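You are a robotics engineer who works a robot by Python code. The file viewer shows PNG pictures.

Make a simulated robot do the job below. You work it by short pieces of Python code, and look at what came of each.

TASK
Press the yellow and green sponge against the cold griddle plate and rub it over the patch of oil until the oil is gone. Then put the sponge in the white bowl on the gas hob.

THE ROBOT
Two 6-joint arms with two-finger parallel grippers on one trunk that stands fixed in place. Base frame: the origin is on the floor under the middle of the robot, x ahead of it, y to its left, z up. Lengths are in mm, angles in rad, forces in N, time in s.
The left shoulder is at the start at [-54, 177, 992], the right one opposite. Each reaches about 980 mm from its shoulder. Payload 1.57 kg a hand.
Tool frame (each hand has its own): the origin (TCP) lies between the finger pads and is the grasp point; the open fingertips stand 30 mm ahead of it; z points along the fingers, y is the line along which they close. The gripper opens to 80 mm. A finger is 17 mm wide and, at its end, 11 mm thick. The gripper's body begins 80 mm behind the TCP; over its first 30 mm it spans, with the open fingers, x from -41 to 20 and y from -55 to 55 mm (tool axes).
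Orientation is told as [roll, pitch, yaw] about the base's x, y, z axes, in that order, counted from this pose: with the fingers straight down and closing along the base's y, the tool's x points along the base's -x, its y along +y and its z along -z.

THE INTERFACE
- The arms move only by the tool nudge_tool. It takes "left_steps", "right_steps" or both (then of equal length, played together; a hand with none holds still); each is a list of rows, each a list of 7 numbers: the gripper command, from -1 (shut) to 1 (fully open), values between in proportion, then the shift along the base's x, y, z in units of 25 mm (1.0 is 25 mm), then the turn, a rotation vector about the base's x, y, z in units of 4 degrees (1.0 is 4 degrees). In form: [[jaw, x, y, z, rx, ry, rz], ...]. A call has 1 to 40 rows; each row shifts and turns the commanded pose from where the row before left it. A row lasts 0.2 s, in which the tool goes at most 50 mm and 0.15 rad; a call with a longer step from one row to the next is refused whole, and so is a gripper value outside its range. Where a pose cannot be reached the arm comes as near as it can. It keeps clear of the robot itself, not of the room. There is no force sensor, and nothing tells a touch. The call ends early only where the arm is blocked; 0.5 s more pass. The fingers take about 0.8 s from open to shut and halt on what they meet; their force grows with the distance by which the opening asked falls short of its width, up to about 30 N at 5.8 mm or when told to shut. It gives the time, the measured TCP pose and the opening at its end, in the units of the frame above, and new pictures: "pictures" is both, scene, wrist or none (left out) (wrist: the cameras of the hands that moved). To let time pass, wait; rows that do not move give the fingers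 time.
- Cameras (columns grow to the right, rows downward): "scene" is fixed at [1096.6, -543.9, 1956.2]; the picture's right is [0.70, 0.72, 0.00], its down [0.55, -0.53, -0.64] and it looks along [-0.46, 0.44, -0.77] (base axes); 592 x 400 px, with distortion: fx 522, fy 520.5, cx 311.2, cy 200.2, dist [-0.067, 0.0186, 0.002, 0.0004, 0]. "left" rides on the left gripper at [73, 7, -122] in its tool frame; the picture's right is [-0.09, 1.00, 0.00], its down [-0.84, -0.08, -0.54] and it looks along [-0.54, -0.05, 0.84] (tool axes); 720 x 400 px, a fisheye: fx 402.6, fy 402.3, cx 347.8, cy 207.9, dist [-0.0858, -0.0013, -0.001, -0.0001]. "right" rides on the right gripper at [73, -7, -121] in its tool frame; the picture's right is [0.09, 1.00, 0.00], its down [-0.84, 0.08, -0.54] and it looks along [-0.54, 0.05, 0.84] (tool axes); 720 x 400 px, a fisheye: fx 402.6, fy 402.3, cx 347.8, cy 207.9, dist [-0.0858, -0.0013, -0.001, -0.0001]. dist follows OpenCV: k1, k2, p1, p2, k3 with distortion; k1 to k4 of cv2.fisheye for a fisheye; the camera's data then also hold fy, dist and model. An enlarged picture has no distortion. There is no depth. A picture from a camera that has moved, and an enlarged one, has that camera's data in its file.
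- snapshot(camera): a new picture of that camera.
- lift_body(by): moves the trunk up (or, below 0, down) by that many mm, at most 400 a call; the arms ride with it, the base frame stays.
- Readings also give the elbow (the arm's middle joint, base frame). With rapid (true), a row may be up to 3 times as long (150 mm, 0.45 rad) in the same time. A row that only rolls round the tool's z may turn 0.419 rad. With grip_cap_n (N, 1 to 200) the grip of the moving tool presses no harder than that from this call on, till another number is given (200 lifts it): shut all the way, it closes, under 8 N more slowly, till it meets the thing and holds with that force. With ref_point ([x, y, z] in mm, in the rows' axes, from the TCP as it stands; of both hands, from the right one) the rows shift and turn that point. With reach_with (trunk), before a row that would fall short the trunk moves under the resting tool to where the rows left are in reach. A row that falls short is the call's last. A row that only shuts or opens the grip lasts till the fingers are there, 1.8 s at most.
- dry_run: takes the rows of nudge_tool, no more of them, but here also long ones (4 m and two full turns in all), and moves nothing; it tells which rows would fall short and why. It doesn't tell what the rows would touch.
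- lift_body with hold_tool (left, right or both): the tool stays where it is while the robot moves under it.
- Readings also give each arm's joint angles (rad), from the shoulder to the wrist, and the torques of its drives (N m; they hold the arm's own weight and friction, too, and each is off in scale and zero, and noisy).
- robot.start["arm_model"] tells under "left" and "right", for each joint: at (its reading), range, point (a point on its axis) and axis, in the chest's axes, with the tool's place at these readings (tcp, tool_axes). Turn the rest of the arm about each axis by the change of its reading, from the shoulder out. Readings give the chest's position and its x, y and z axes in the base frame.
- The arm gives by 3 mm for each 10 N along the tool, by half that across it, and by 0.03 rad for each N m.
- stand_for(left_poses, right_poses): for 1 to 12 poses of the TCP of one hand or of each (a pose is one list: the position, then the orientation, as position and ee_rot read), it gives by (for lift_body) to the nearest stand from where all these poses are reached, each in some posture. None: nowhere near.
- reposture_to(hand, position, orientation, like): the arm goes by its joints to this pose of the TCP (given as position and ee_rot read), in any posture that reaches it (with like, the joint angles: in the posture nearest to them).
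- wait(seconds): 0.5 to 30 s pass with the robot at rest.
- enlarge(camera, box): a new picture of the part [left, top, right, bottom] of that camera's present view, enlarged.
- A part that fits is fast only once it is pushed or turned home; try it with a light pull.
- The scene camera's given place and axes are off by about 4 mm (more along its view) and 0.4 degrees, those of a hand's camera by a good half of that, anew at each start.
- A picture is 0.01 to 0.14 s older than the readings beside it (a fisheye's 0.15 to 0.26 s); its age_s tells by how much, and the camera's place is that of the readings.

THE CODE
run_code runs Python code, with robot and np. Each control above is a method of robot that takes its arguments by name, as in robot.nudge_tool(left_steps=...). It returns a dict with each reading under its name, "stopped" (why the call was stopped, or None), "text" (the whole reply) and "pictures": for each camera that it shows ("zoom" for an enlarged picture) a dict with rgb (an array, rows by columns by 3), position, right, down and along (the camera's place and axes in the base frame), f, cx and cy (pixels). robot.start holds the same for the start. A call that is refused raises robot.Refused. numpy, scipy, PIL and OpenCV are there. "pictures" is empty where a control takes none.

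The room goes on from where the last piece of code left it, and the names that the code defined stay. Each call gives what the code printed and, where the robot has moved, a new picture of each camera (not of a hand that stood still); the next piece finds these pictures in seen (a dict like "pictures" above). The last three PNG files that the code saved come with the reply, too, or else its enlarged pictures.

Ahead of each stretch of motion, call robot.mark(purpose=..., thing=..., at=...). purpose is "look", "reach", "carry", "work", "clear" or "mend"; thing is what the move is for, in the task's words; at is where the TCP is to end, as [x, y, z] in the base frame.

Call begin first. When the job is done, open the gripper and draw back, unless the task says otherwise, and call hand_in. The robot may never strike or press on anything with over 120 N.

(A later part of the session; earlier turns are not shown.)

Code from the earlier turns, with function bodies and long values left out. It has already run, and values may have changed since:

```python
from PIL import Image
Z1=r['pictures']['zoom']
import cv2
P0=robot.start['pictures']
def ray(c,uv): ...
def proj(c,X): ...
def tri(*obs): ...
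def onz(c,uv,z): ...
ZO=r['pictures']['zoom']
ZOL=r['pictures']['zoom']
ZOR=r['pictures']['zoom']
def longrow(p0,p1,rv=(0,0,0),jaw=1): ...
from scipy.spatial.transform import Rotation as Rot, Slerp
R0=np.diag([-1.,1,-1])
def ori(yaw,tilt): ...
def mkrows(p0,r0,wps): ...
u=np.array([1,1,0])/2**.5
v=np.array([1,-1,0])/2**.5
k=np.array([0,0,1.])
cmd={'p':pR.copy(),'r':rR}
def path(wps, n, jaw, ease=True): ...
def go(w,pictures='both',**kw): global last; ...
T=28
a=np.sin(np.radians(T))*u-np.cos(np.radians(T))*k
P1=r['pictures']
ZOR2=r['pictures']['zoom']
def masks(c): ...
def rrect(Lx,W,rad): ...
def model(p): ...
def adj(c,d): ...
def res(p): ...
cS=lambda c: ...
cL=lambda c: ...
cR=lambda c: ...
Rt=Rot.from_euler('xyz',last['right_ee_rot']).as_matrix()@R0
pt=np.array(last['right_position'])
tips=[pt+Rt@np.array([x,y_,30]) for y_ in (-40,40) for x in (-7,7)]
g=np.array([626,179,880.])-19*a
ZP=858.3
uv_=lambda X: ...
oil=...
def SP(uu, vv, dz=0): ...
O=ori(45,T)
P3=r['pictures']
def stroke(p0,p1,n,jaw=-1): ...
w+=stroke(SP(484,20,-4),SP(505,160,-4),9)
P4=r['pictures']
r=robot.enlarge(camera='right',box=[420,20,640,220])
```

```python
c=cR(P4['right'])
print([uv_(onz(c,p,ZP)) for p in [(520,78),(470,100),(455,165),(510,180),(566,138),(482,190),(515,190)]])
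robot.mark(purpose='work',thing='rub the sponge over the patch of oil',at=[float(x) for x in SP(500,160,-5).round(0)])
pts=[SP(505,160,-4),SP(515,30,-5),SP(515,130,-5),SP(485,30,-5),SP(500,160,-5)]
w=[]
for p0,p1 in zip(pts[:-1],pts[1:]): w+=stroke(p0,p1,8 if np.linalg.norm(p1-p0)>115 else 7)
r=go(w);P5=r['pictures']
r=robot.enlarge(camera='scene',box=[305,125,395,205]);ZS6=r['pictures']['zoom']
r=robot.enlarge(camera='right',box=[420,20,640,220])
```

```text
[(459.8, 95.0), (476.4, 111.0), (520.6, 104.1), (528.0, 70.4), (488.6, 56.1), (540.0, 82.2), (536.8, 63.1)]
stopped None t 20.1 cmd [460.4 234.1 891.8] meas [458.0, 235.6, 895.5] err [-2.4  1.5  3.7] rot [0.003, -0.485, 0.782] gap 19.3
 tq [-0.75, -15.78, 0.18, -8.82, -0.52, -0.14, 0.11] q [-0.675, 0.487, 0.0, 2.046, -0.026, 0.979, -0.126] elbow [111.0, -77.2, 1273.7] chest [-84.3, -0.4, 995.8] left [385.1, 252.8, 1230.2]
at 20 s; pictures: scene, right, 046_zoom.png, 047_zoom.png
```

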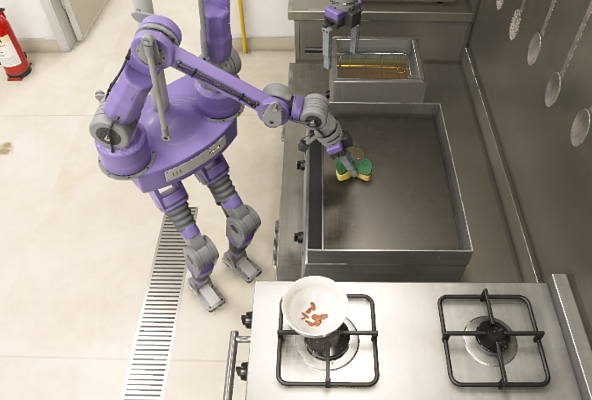

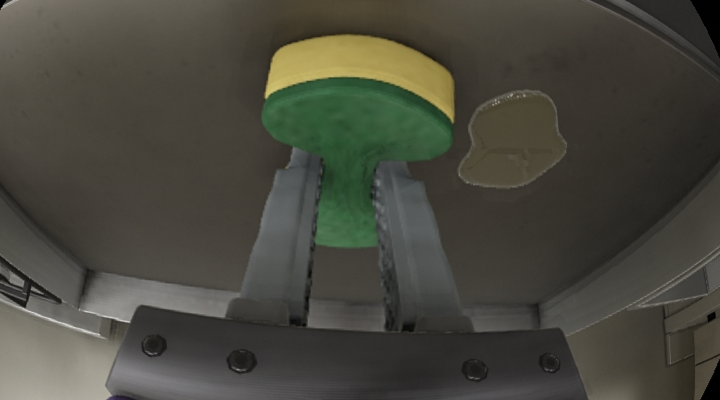

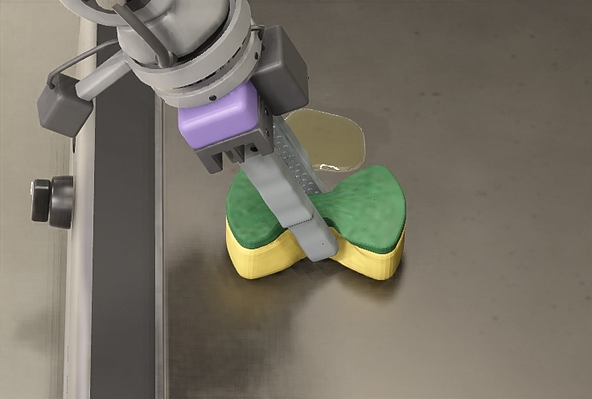

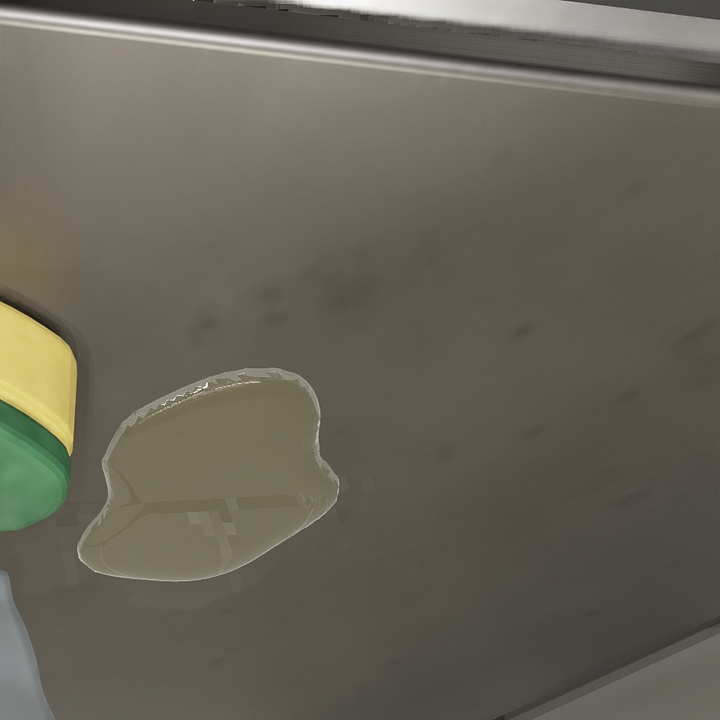

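```python
def topdown(c,u0=410,u1=600,v0=0,v1=170,s=3):
    U,V=np.meshgrid(np.arange(u0,u1,1/s),np.arange(v0,v1,1/s))
    X=U[...,None]*u+V[...,None]*v+ZP*k
    m=proj(c,X.reshape(-1,3)).reshape(*U.shape,2).astype(np.float32)
    return cv2.remap(c['rgb'],m[...,0],m[...,1],cv2.INTER_CUBIC)
tds=[topdown(cR(P['right'])) for P in (P3,P4,P5)]
for t in tds:
    print([t[int((vv)*3)-6:int(vv*3)+6,int((uu-410)*3)-6:int((uu-410)*3)+6].reshape(-1,3).mean(0).round(0).tolist() for uu,vv in [(475,88),(490,80),(505,80),(518,80),(470,40)]])
Image.fromarray(np.hstack(tds)).save('/workdir/runs/start0/td.png')
r=robot.enlarge(camera='right',box=[450,75,580,205])
r=robot.enlarge(camera='scene',box=[325,135,385,185])
r=robot.enlarge(camera='left',box=[280,0,480,200])
```

```text
[[92.0, 87.0, 67.0], [92.0, 88.0, 68.0], [90.0, 86.0, 66.0], [96.0, 92.0, 72.0], [60.0, 56.0, 49.0]]
[[89.0, 83.0, 63.0], [91.0, 86.0, 66.0], [92.0, 87.0, 67.0], [93.0, 88.0, 69.0], [65.0, 61.0, 53.0]]
[[80.0, 75.0, 56.0], [80.0, 75.0, 57.0], [87.0, 82.0, 65.0], [83.0, 78.0, 61.0], [56.0, 52.0, 46.0]]
at 20 s; pictures: td.png
```

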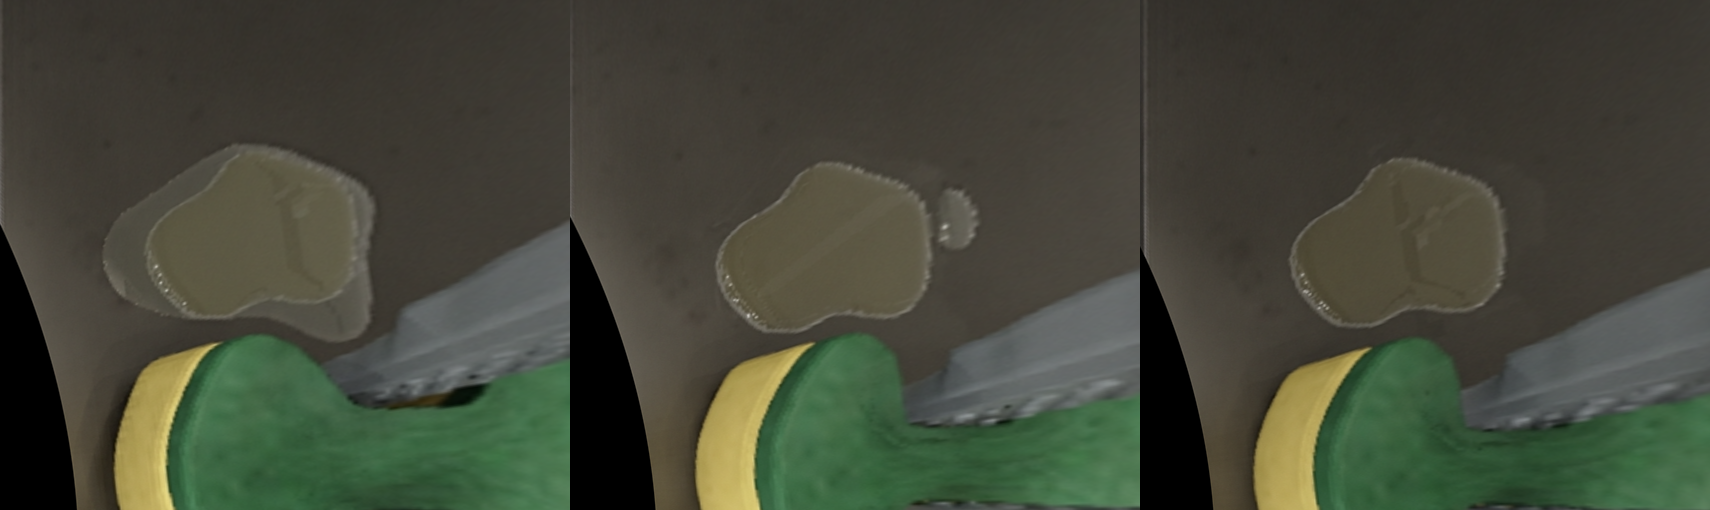

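View /workdir/runs/start0/td.png

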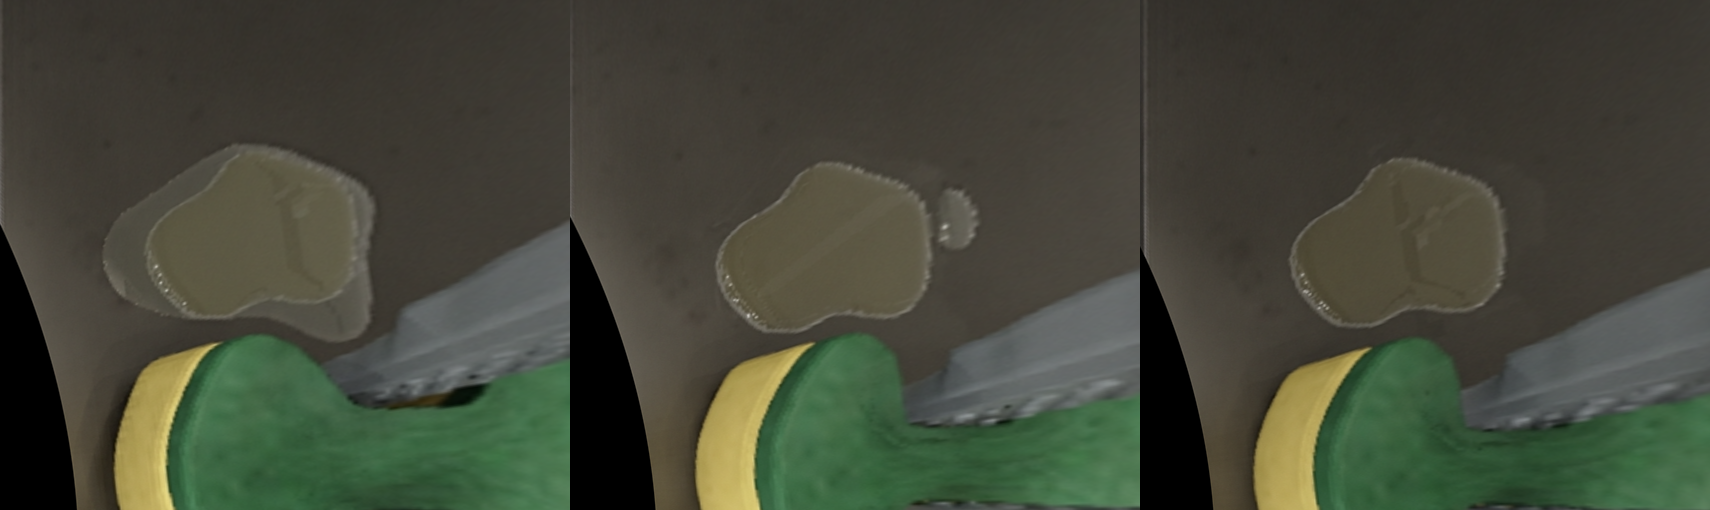

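```python
r=robot.enlarge(camera='right',box=[450,75,580,205])
r=robot.enlarge(camera='scene',box=[325,135,385,190])
r=robot.enlarge(camera='left',box=[280,0,480,200])
```

```text
at 20 s; pictures: 052_zoom.png, 053_zoom.png, 054_zoom.png
```

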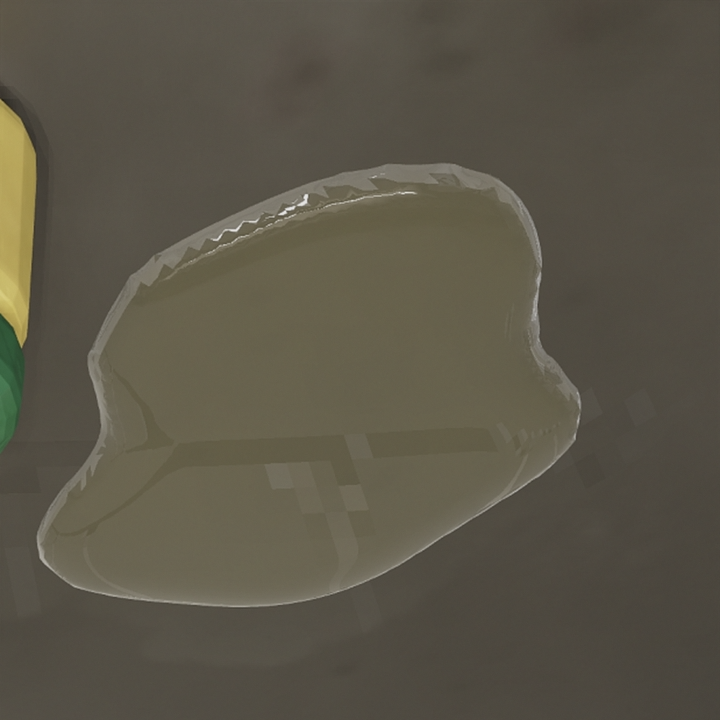

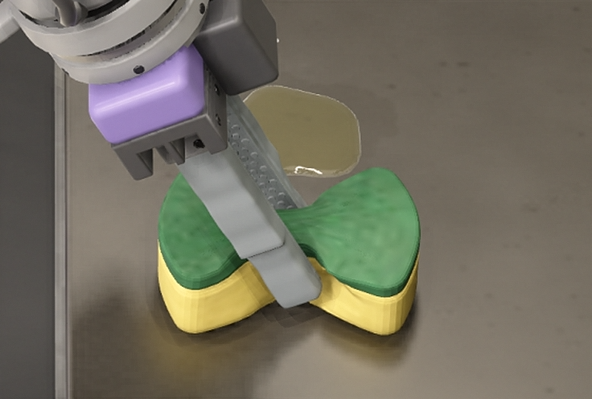

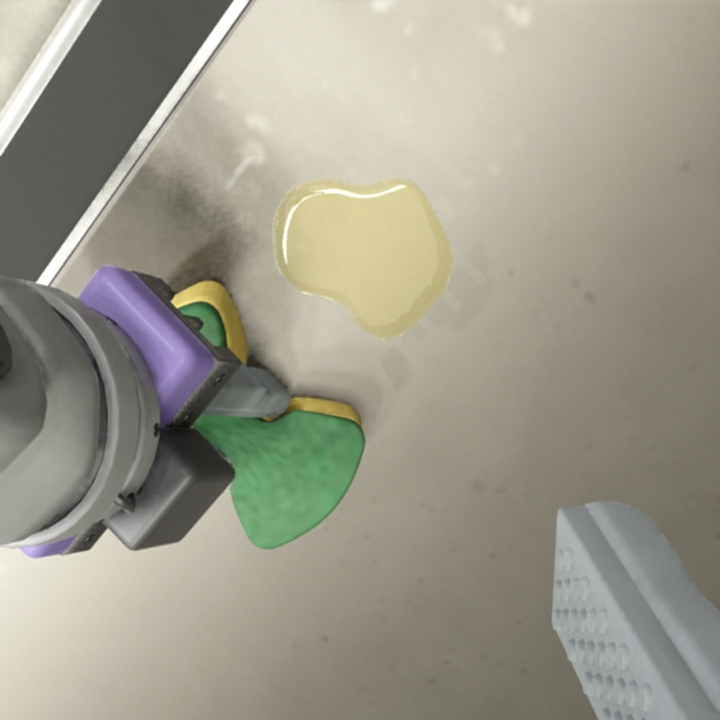

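```python
def lview():
    return robot.enlarge(camera='left',box=[335,5,435,105])['pictures']['zoom']
ZOL2=lview()
def tint(c):
    t=topdown(cL(c),440,550,35,120,3).astype(float)
    y=(t[...,0]+t[...,1])/2;b=t[...,2]/y
    out=[round(float(b[int((vv-35)*3)-6:int((vv-35)*3)+6,int((uu-440)*3)-6:int((uu-440)*3)+6].mean()),3) for uu,vv in [(475,88),(490,80),(505,80),(518,80),(505,62),(460,48)]]
    return out,round((b<0.8).sum()/9)
print(tint(ZOL),tint(ZOL2))
Image.fromarray(np.hstack([ZOL['rgb'],ZOL2['rgb']])).save('/workdir/runs/start0/cmp.png')
```

```text
code16:7: RuntimeWarning: invalid value encountered in divide
  y=(t[...,0]+t[...,1])/2;b=t[...,2]/y
([0.735, 0.739, 0.741, 0.74, 0.737, 0.909], 2879) ([0.73, 0.728, 0.728, 0.729, 0.727, 0.91], 2876)
at 20 s; pictures: cmp.png
```

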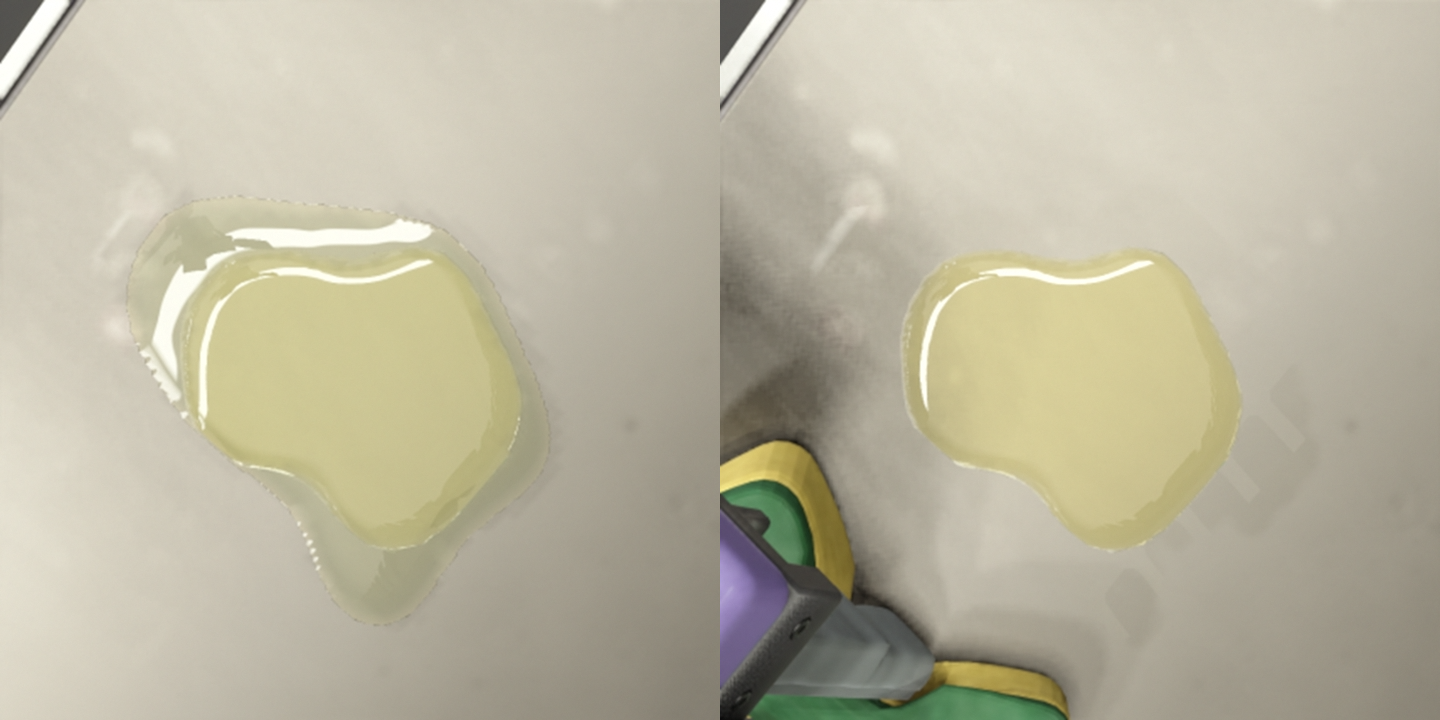

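```python
dz=-8
robot.mark(purpose='work',thing='rub the sponge over the patch of oil',at=[float(x) for x in SP(497,160,dz).round(0)])
w=[(-1,SP(503,150,-7),O),(-1,SP(510,128,dz),O)]
for i in range(1,36):
    th=i*2*np.pi/9
    w.append((-1,SP(497+22*np.sin(th+0.6),80+34*np.cos(th+0.6),dz),O))
w+=[(-1,SP(497,135,dz),O),(-1,SP(497,153,dz),O),(-1,SP(497,160,dz),O)]
print(len(w))
r=go(w);P6=r['pictures']
ZOL3=lview();print(tint(ZOL3))
r=robot.enlarge(camera='scene',box=[315,125,395,200])
```

```text
40
stopped None t 28.5 cmd [458.3 232.  888.8] meas [455.8, 233.9, 892.4] err [-2.5  1.9  3.6] rot [0.009, -0.488, 0.781] gap 19.7
 tq [1.05, -15.54, 0.12, -6.92, -1.13, 0.56, 0.06] q [-0.674, 0.482, 0.0, 2.059, -0.019, 0.976, -0.131] elbow [108.9, -78.0, 1276.2] chest [-84.1, 0.8, 996.7] left [384.8, 252.9, 1230.2]
([0.73, 0.729, 0.73, 0.733, 0.73, 0.91], 2923)
at 29 s; pictures: scene, right, 057_zoom.png, 058_zoom.png
```

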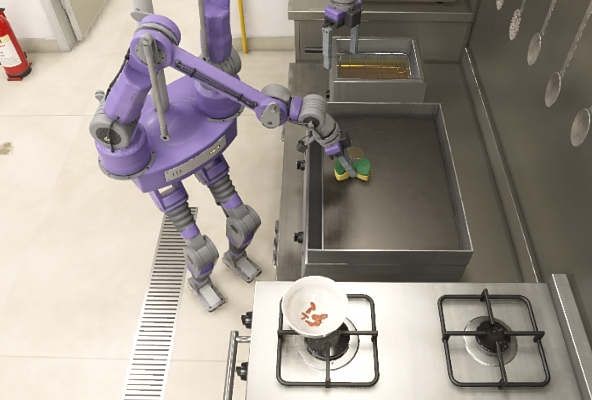

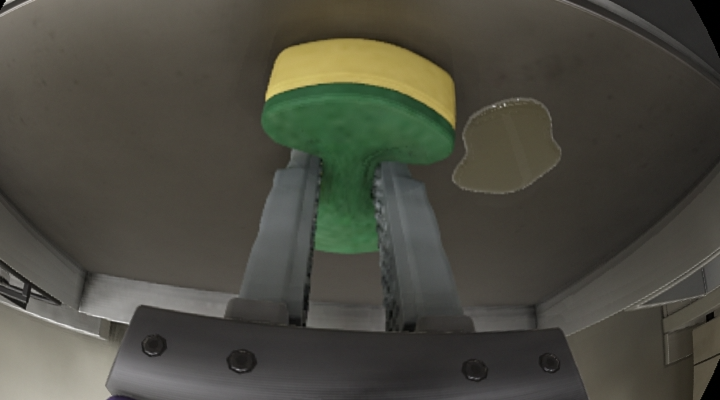

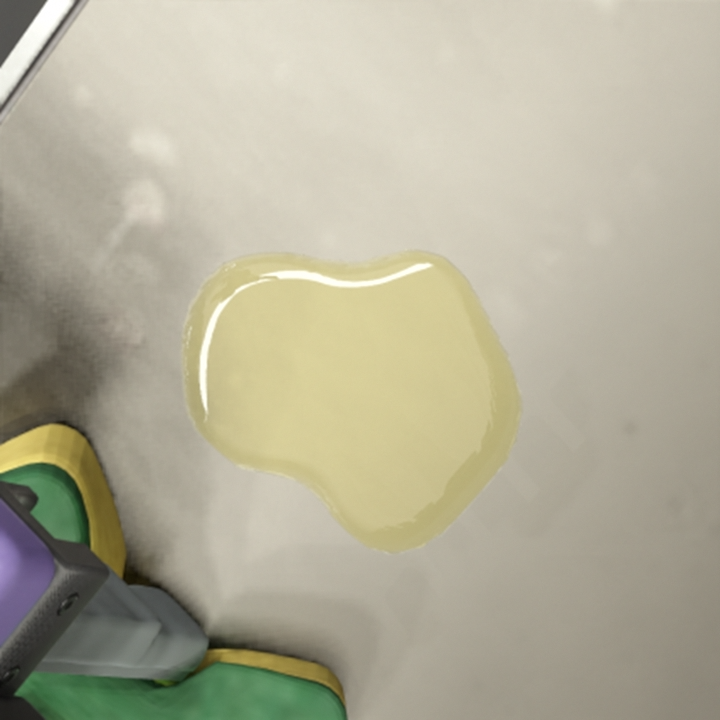

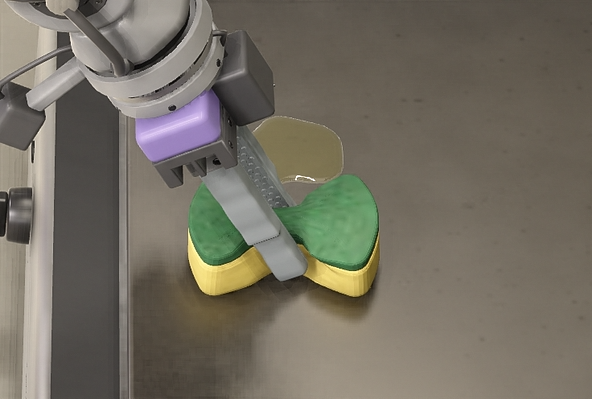

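```python
robot.mark(purpose='mend',thing='grip the sponge higher so that it can be pressed harder',at=[float(x) for x in SP(497,158,9).round(0)])
w=[(-1,SP(497,158,-3),O),(0.9,SP(497,158,-3),O),(0.9,SP(497,158,3),O),(0.9,SP(497,158,9),O)]
r=go(w);P7=r['pictures']
ZR7=robot.enlarge(camera='right',box=[230,10,490,270])['pictures']['zoom']
ZS7=robot.enlarge(camera='scene',box=[315,125,395,200])['pictures']['zoom']
ZL7=robot.enlarge(camera='left',box=[280,20,440,180])['pictures']['zoom']
```

```text
stopped None t 30.4 cmd [456.8 233.4 905.8] meas [456.6, 231.7, 905.1] err [-0.2 -1.7 -0.7] rot [-0.002, -0.489, 0.787] gap 76.1
 tq [-2.56, -17.73, 0.18, -10.09, 0.18, -0.51, 0.09] q [-0.679, 0.459, 0.0, 2.026, -0.033, 0.976, -0.122] elbow [106.4, -80.3, 1279.7] chest [-83.6, 0.0, 997.0] left [385.0, 253.1, 1230.5]
at 30 s; pictures: scene, right, 061_zoom.png, 062_zoom.png, 063_zoom.png
```

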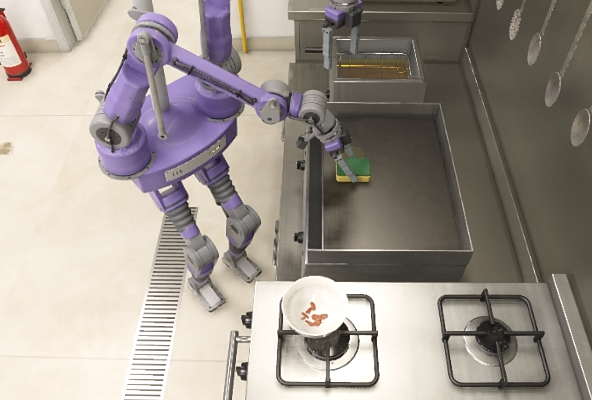

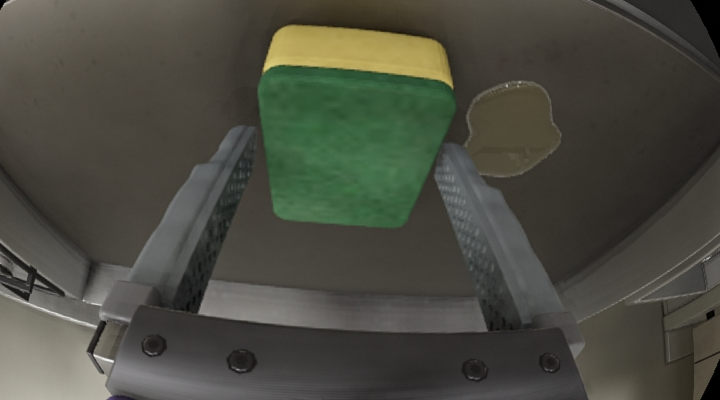

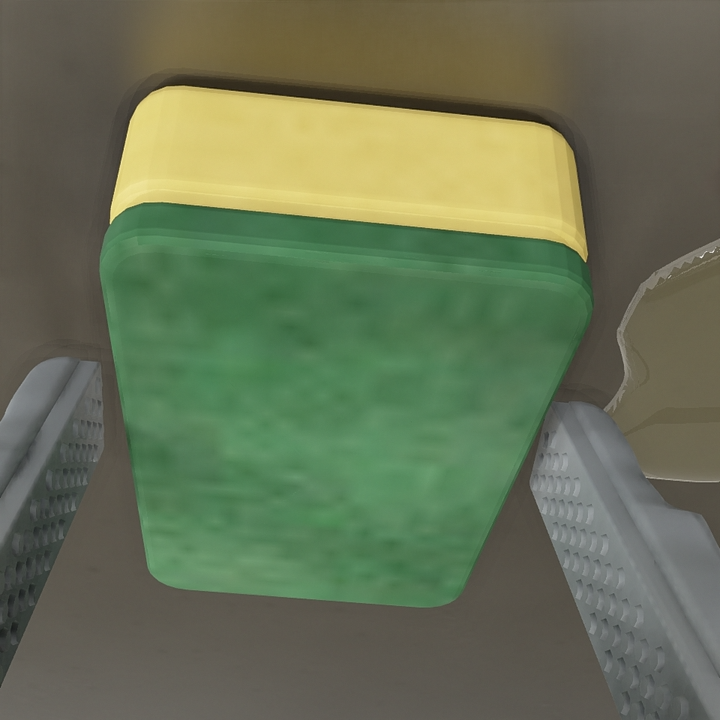

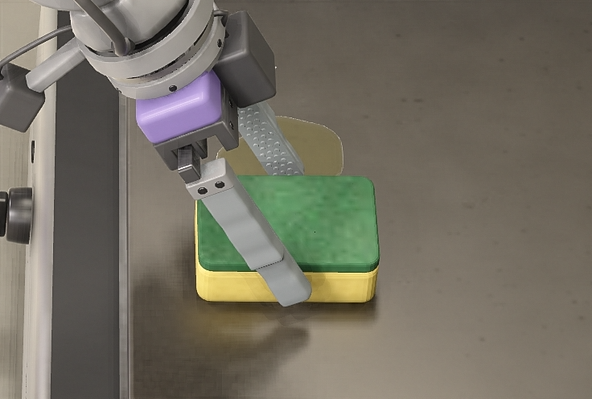

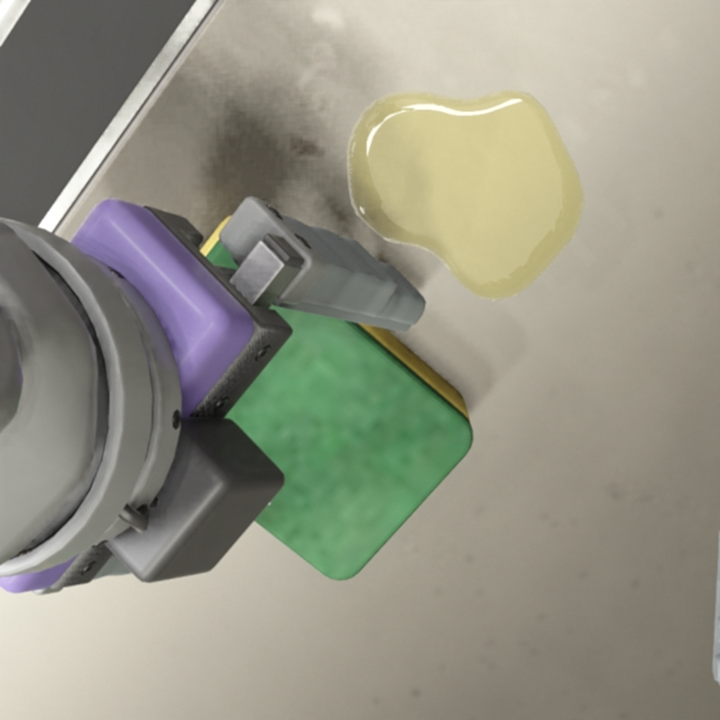

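```python
robot.mark(purpose='work',thing='press the sponge against the griddle plate',at=[float(x) for x in SP(497,156,-6).round(0)])
w=[(-1,SP(497,158,9),O),(-1,SP(497,158,5),O),(-1,SP(497,157,-1),O),(-1,SP(497,156,-6),O)]
r=go(w);P8=r['pictures']
ZS8=robot.enlarge(camera='scene',box=[325,145,385,195])['pictures']['zoom']
ZR8=robot.enlarge(camera='right',box=[230,10,490,270])['pictures']['zoom']
```

```text
stopped None t 33.1 cmd [455.4 234.8 890.8] meas [454.7, 233.3, 899.3] err [-0.7 -1.5  8.5] rot [-0.004, -0.499, 0.785] gap 15.9
 tq [-2.01, -13.72, 0.2, -4.01, 0.16, 2.2, 0.12] q [-0.681, 0.468, 0.0, 2.051, -0.038, 0.965, -0.119] elbow [108.2, -80.3, 1281.3] chest [-85.1, -1.3, 996.7] left [384.5, 251.2, 1229.6]
at 33 s; pictures: scene, right, 066_zoom.png, 067_zoom.png
```

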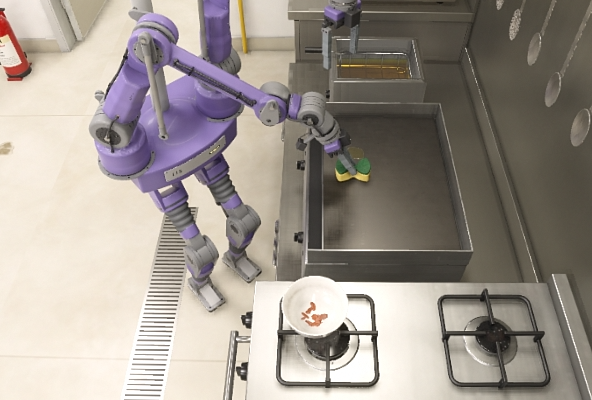

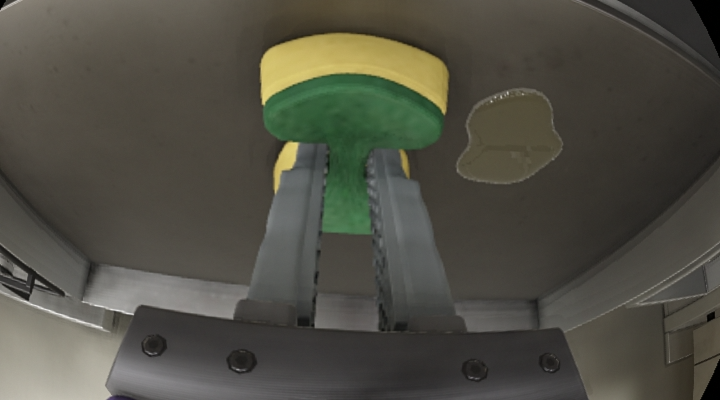

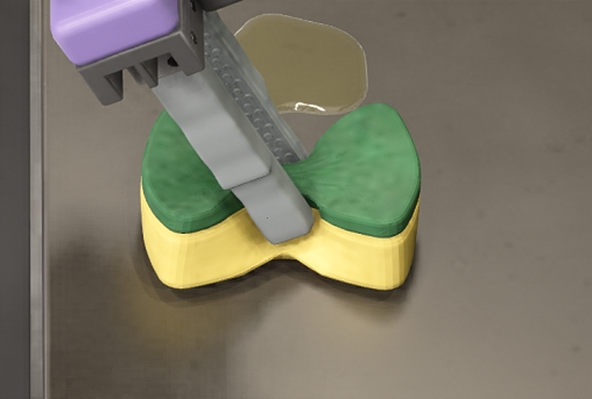

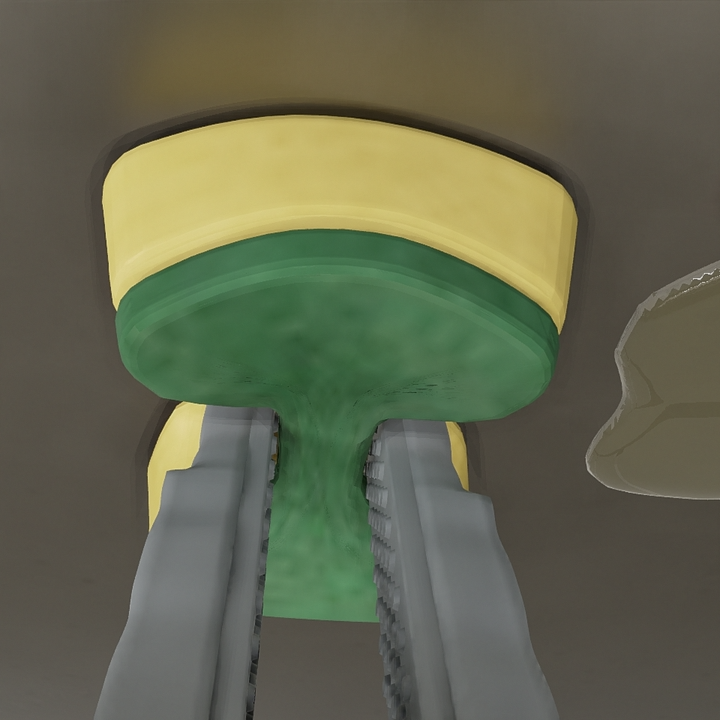

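```python
robot.mark(purpose='work',thing='rub the sponge over the patch of oil',at=[float(x) for x in SP(497,162,-6).round(0)])
pts=[SP(497,156,-6),SP(490,35,-6),SP(497,162,-6)]
w=[]
for p0,p1 in zip(pts[:-1],pts[1:]): w+=stroke(p0,p1,9)
r=go(w);P9=r['pictures']
ZOL4=lview();print(tint(ZOL4))
ZS9=robot.enlarge(camera='scene',box=[320,135,390,195])['pictures']['zoom']
```

```text
stopped None t 37.1 cmd [459.7 230.6 890.8] meas [454.9, 235.6, 901.1] err [-4.8  5.  10.3] rot [0.017, -0.499, 0.783] gap 16.1
 tq [5.94, -12.08, 0.16, -3.97, -2.85, 1.84, -0.02] q [-0.672, 0.471, 0.0, 2.047, -0.003, 0.967, -0.14] elbow [111.4, -80.5, 1276.1] chest [-86.5, -1.5, 996.4] left [382.8, 251.3, 1229.6]
([0.73, 0.729, 0.73, 0.729, 0.728, 0.91], 3203)
at 37 s; pictures: scene, 070_zoom.png, 071_zoom.png
```

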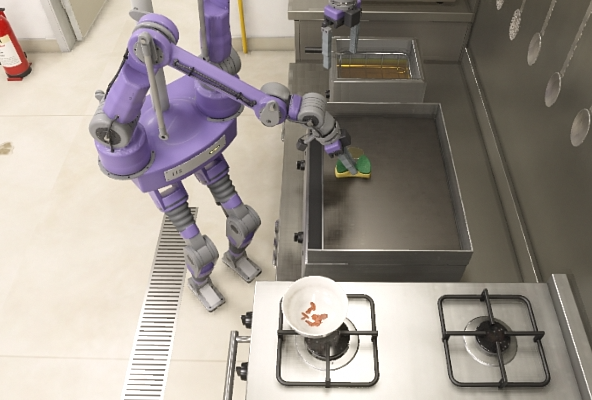

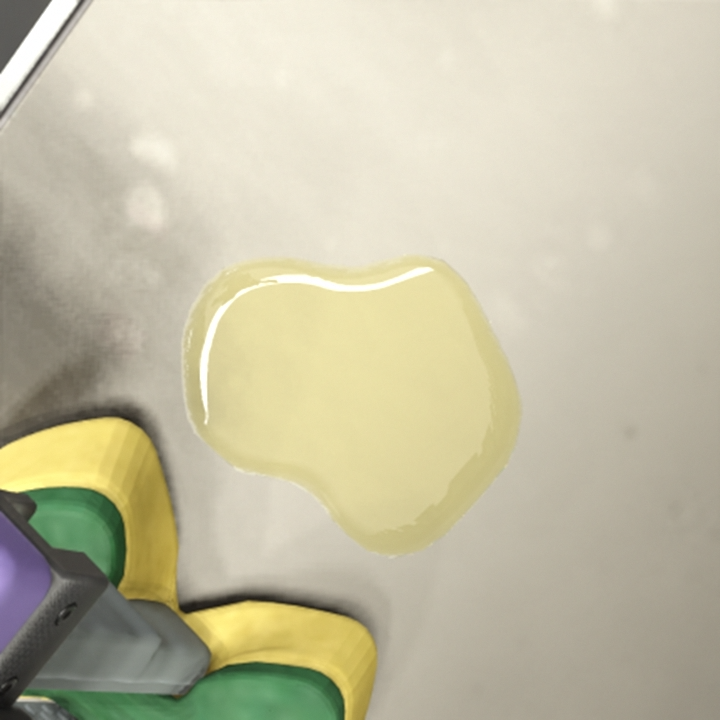

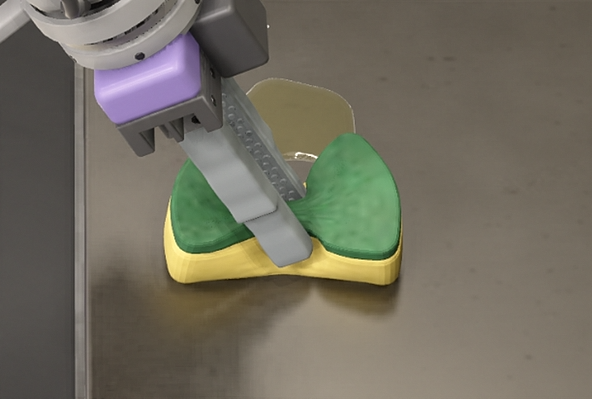

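```python
dz=-9
robot.mark(purpose='work',thing='rub the sponge over the patch of oil',at=[float(x) for x in SP(497,170,dz).round(0)])
w=[(-1,SP(501,148,-8),O),(-1,SP(510,125,dz),O)]
for i in range(1,36):
    th=i*2*np.pi/9
    w.append((-1,SP(499+24*np.sin(th+0.6),80+36*np.cos(th+0.6),dz),O))
w+=[(-1,SP(497,138,dz),O),(-1,SP(497,160,dz),O),(-1,SP(497,170,dz),O)]
r=go(w);P10=r['pictures']
ZOL5=lview();print(tint(ZOL5))
ZS10=robot.enlarge(camera='scene',box=[320,135,390,195])['pictures']['zoom']
```

```text
stopped None t 45.5 cmd [465.3 224.9 887.8] meas [459.9, 227.3, 898.8] err [-5.4  2.4 11. ] rot [0.02, -0.501, 0.78] gap 16.1
 tq [6.66, -11.48, 0.13, -3.1, -3.27, 2.0, -0.04] q [-0.654, 0.471, 0.0, 2.047, 0.01, 0.967, -0.162] elbow [115.4, -80.7, 1278.4] chest [-86.7, -1.5, 996.4] left [382.6, 251.2, 1229.8]
([0.725, 0.725, 0.724, 0.725, 0.724, 0.908], 2833)
at 46 s; pictures: scene, right, 074_zoom.png, 075_zoom.png
```

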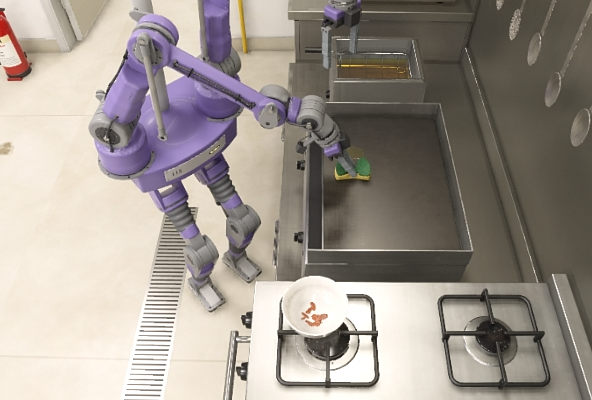

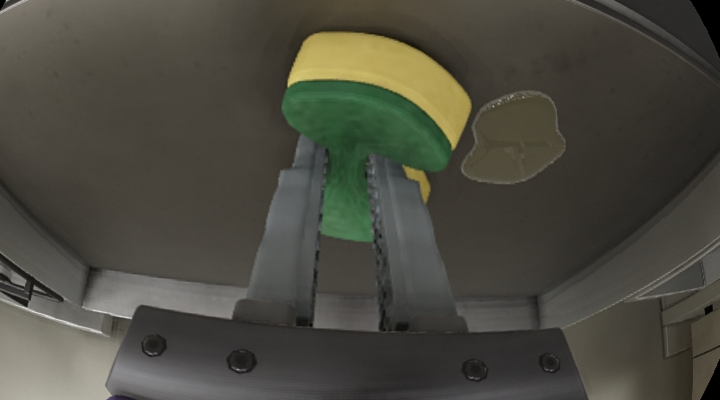

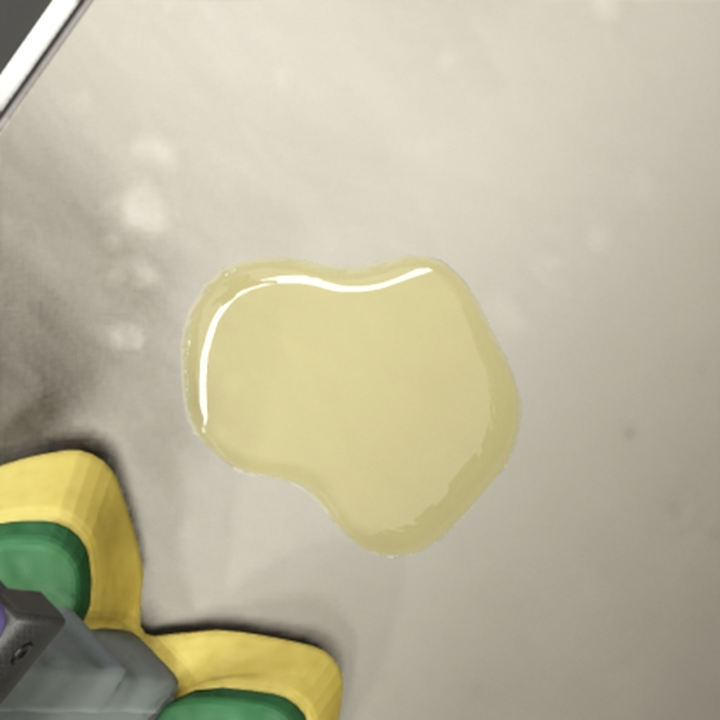

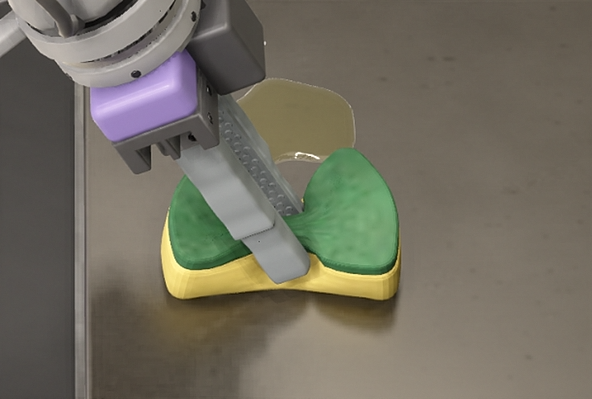

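```python
A1=robot.enlarge(camera='right',box=[465,80,535,150])['pictures']['zoom']
A2=robot.enlarge(camera='right',box=[505,115,575,190])['pictures']['zoom']
def up(c,box,s=720):
    return cv2.resize(c['rgb'][box[1]:box[3],box[0]:box[2]],(s,s),interpolation=cv2.INTER_CUBIC)
def st(im):
    im=im.astype(float);lo,hi=np.percentile(im,1),np.percentile(im,99.5);return np.clip((im-lo)/(hi-lo)*255,0,255).astype(np.uint8)
Image.fromarray(np.hstack([st(A1['rgb']),st(cv2.resize(A2['rgb'],(720,720)))])).save('/workdir/runs/start0/e1.png')
Image.fromarray(np.hstack([st(up(ZOR2,[230,470,500,740-20])),st(up(ZOR,[170,310,400,540]))])).save('/workdir/runs/start0/e2.png')
Image.fromarray(np.hstack([st(up(ZOL,[150,220,350,420],600)),st(up(ZOL2,[150,220,350,420],600)),st(up(ZOL5,[150,226,350,426],600))])).save('/workdir/runs/start0/e3.png')
```

```text
at 46 s; pictures: e1.png, e2.png, e3.png
```

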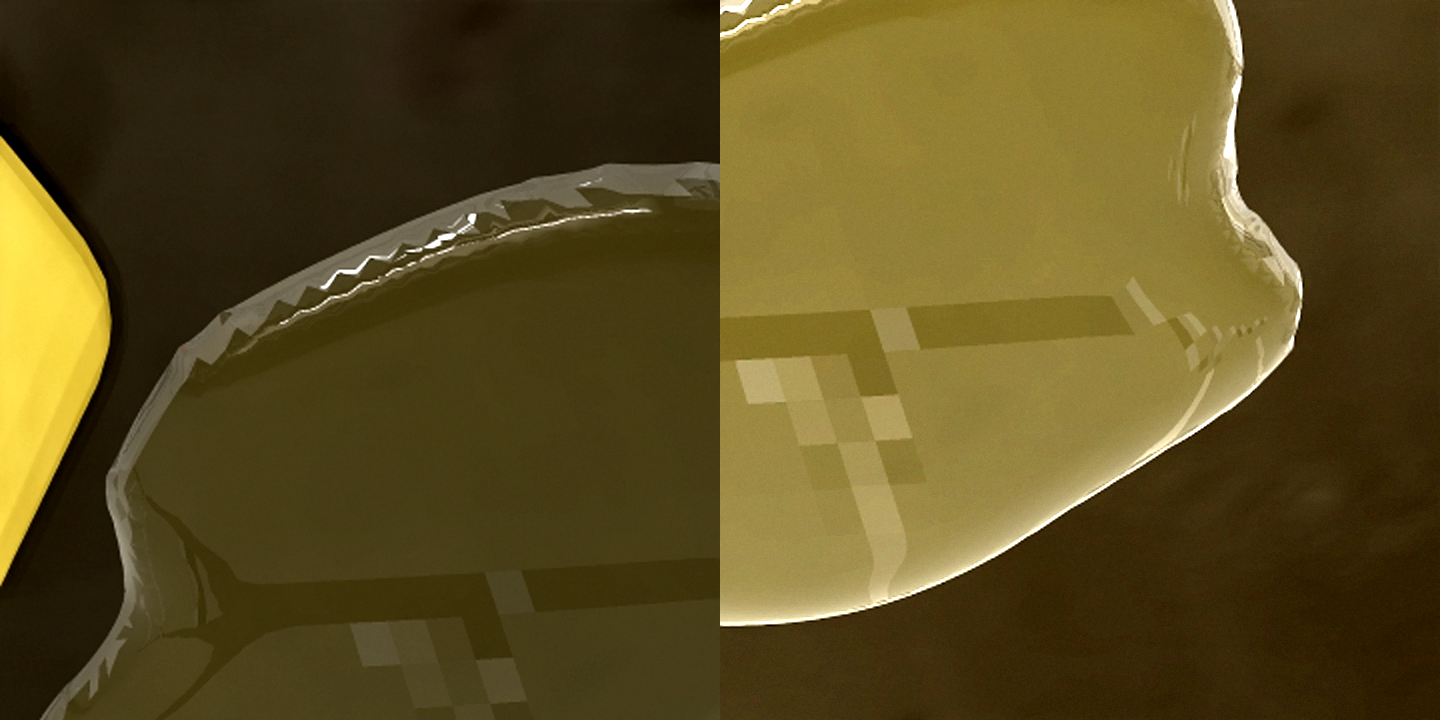

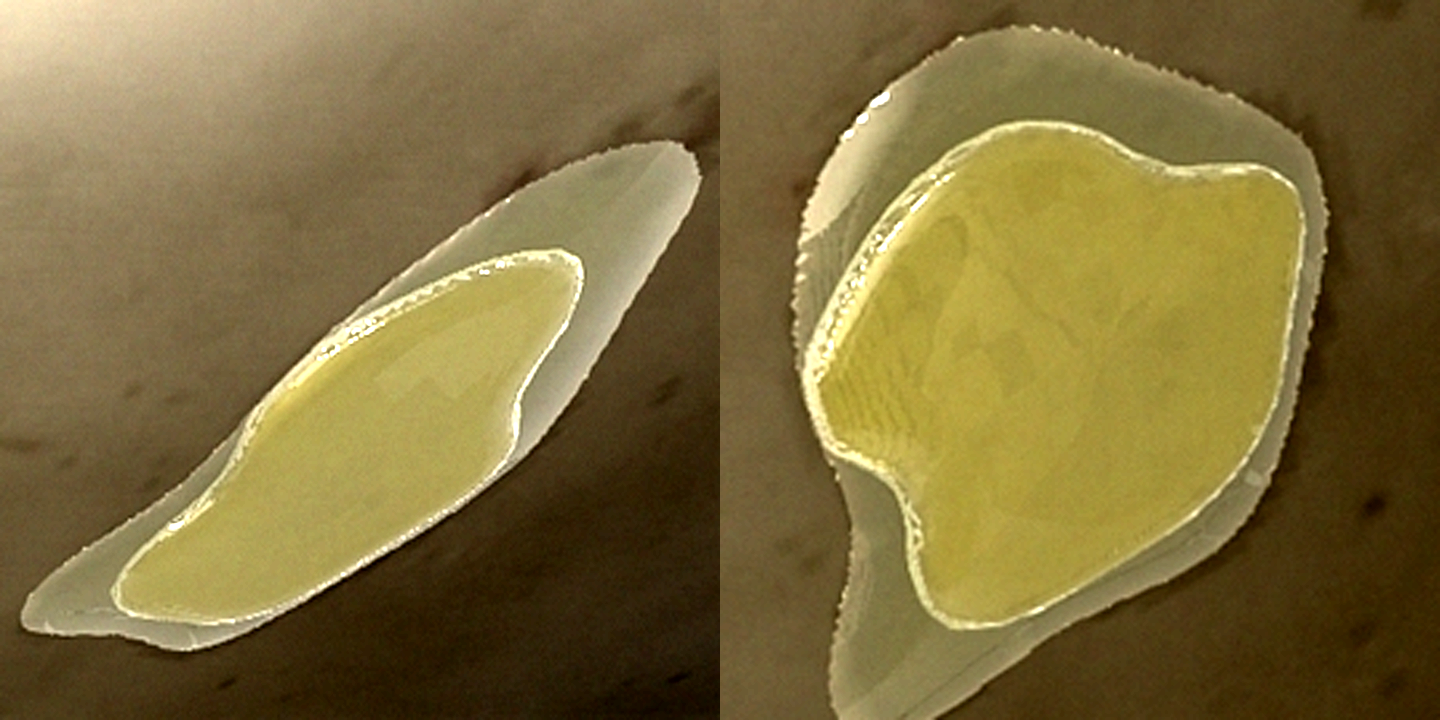

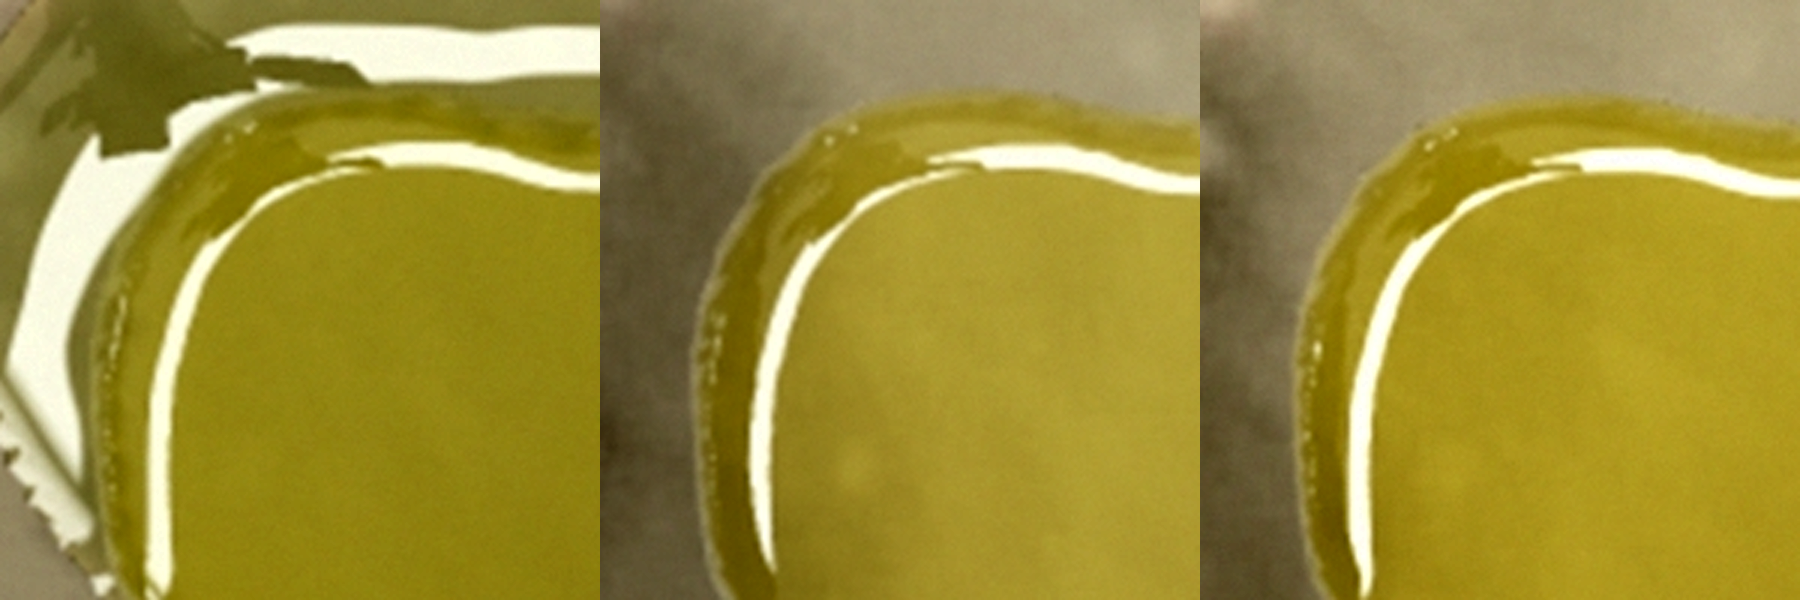

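```python
def force(r):
    tq=r['right_joint torques'];d2=tq[1]+17.9;d4=tq[3]+10.15
    Fz,Fr=np.linalg.solve([[0.19,-0.285],[0.258,0.184]],[d2,d4]);print('Fz~%.0f Fr~%.0f tip clearance %.1f'%(Fz,Fr,r['right_position'][2]-30.5-ZP))
robot.mark(purpose='work',thing='rub the sponge over the patch of oil',at=[float(x) for x in SP(535,80,-17).round(0)])
w=path([(SP(478,115,-8),O),(SP(472,78,-11),O)],6,-1)
w+=[(-1,SP(476,80,-15),O)]+stroke(SP(476,80,-16),SP(535,80,-17),6)
r=go(w);force(r)
ZS11=robot.enlarge(camera='scene',box=[320,120,400,185])['pictures']['zoom']
```

```text
stopped None t 48.5 cmd [428.6 315.4 879.8] meas [423.3, 310.4, 896.2] err [-5.3 -5.  16.4] rot [-0.013, -0.489, 0.789] gap 17.8
 tq [-2.1, -5.69, 0.11, -1.76, 0.86, -0.01, 0.12] q [-0.82, 0.569, 0.0, 2.018, -0.14, 0.993, 0.052] elbow [114.5, -40.7, 1261.2] chest [-86.0, -2.8, 995.9] left [382.5, 247.9, 1231.1]
Fz~43 Fr~-14 tip clearance 7.4
at 49 s; pictures: scene, right, left, 080_zoom.png
```

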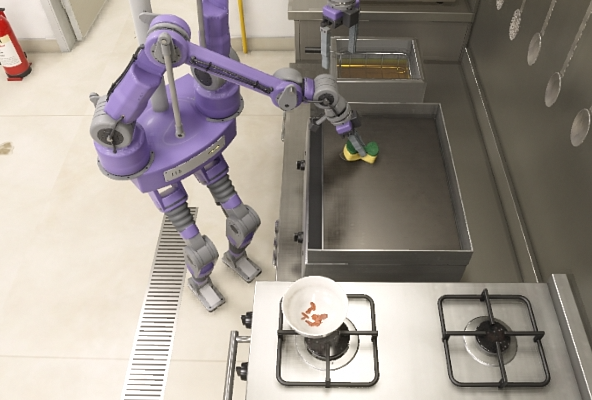

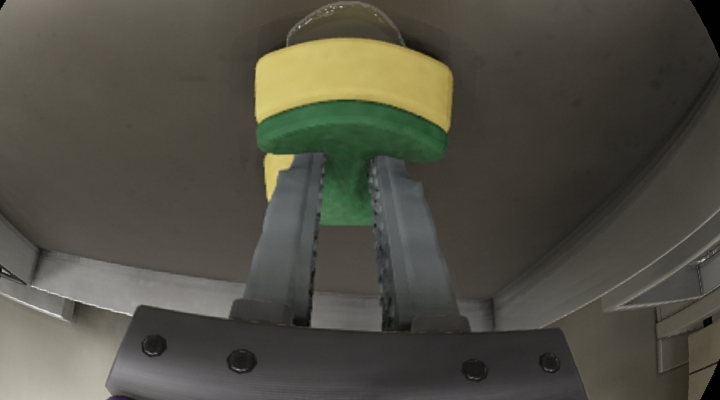

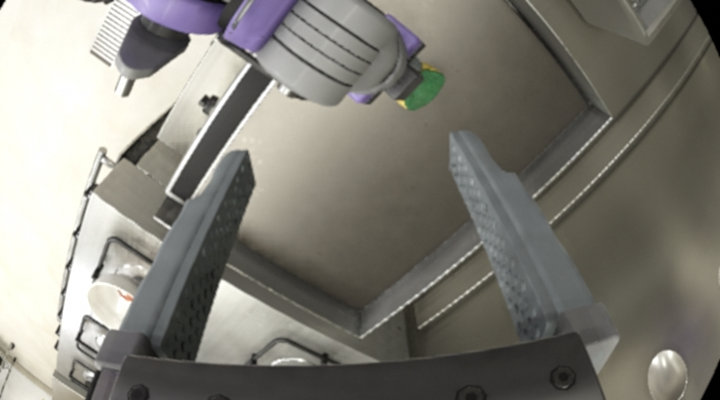

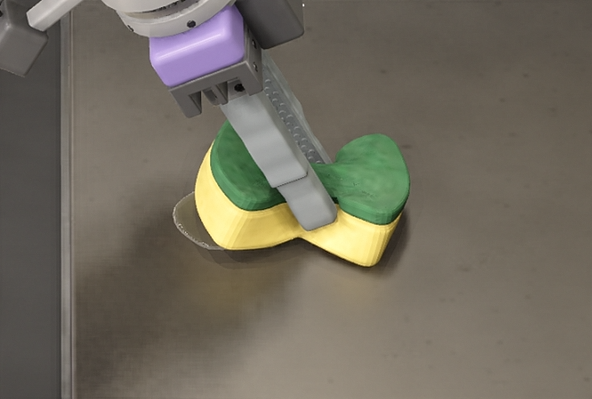

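```python
robot.mark(purpose='work',thing='rub the sponge over the patch of oil',at=[float(x) for x in SP(530,165,-12).round(0)])
w=stroke(SP(535,80,-16),SP(476,88,-16),6)
w+=stroke(SP(476,88,-17),SP(540,88,-17),6)
w+=stroke(SP(540,88,-16),SP(476,72,-16),6)
w+=stroke(SP(476,72,-17),SP(535,72,-17),6)
w+=stroke(SP(535,72,-15),SP(505,170,-12),7)
robot.mark(purpose='work',thing='rub the sponge over the patch of oil',at=[float(x) for x in w[-1][1].round(0)])
r=go(w);force(r)
ZOL6=lview();print(tint(ZOL6))
ZS12=robot.enlarge(camera='scene',box=[320,130,400,195])['pictures']['zoom']
r=robot.enlarge(camera='right',box=[430,30,630,230])
```

```text
stopped None t 55.1 cmd [471.  230.6 884.8] meas [466.4, 233.7, 895.9] err [-4.6  3.1 11.1] rot [0.02, -0.504, 0.78] gap 18.1
 tq [7.49, -12.89, 0.17, -2.16, -3.41, 3.04, -0.06] q [-0.654, 0.492, 0.0, 2.044, 0.01, 0.962, -0.161] elbow [118.3, -75.5, 1277.2] chest [-86.6, -1.0, 996.7] left [383.7, 252.7, 1231.5]
Fz~29 Fr~2 tip clearance 7.1
([0.725, 0.726, 0.726, 0.725, 0.725, 0.909], 2836)
at 55 s; pictures: scene, right, left, 083_zoom.png, 084_zoom.png, 085_zoom.png
```

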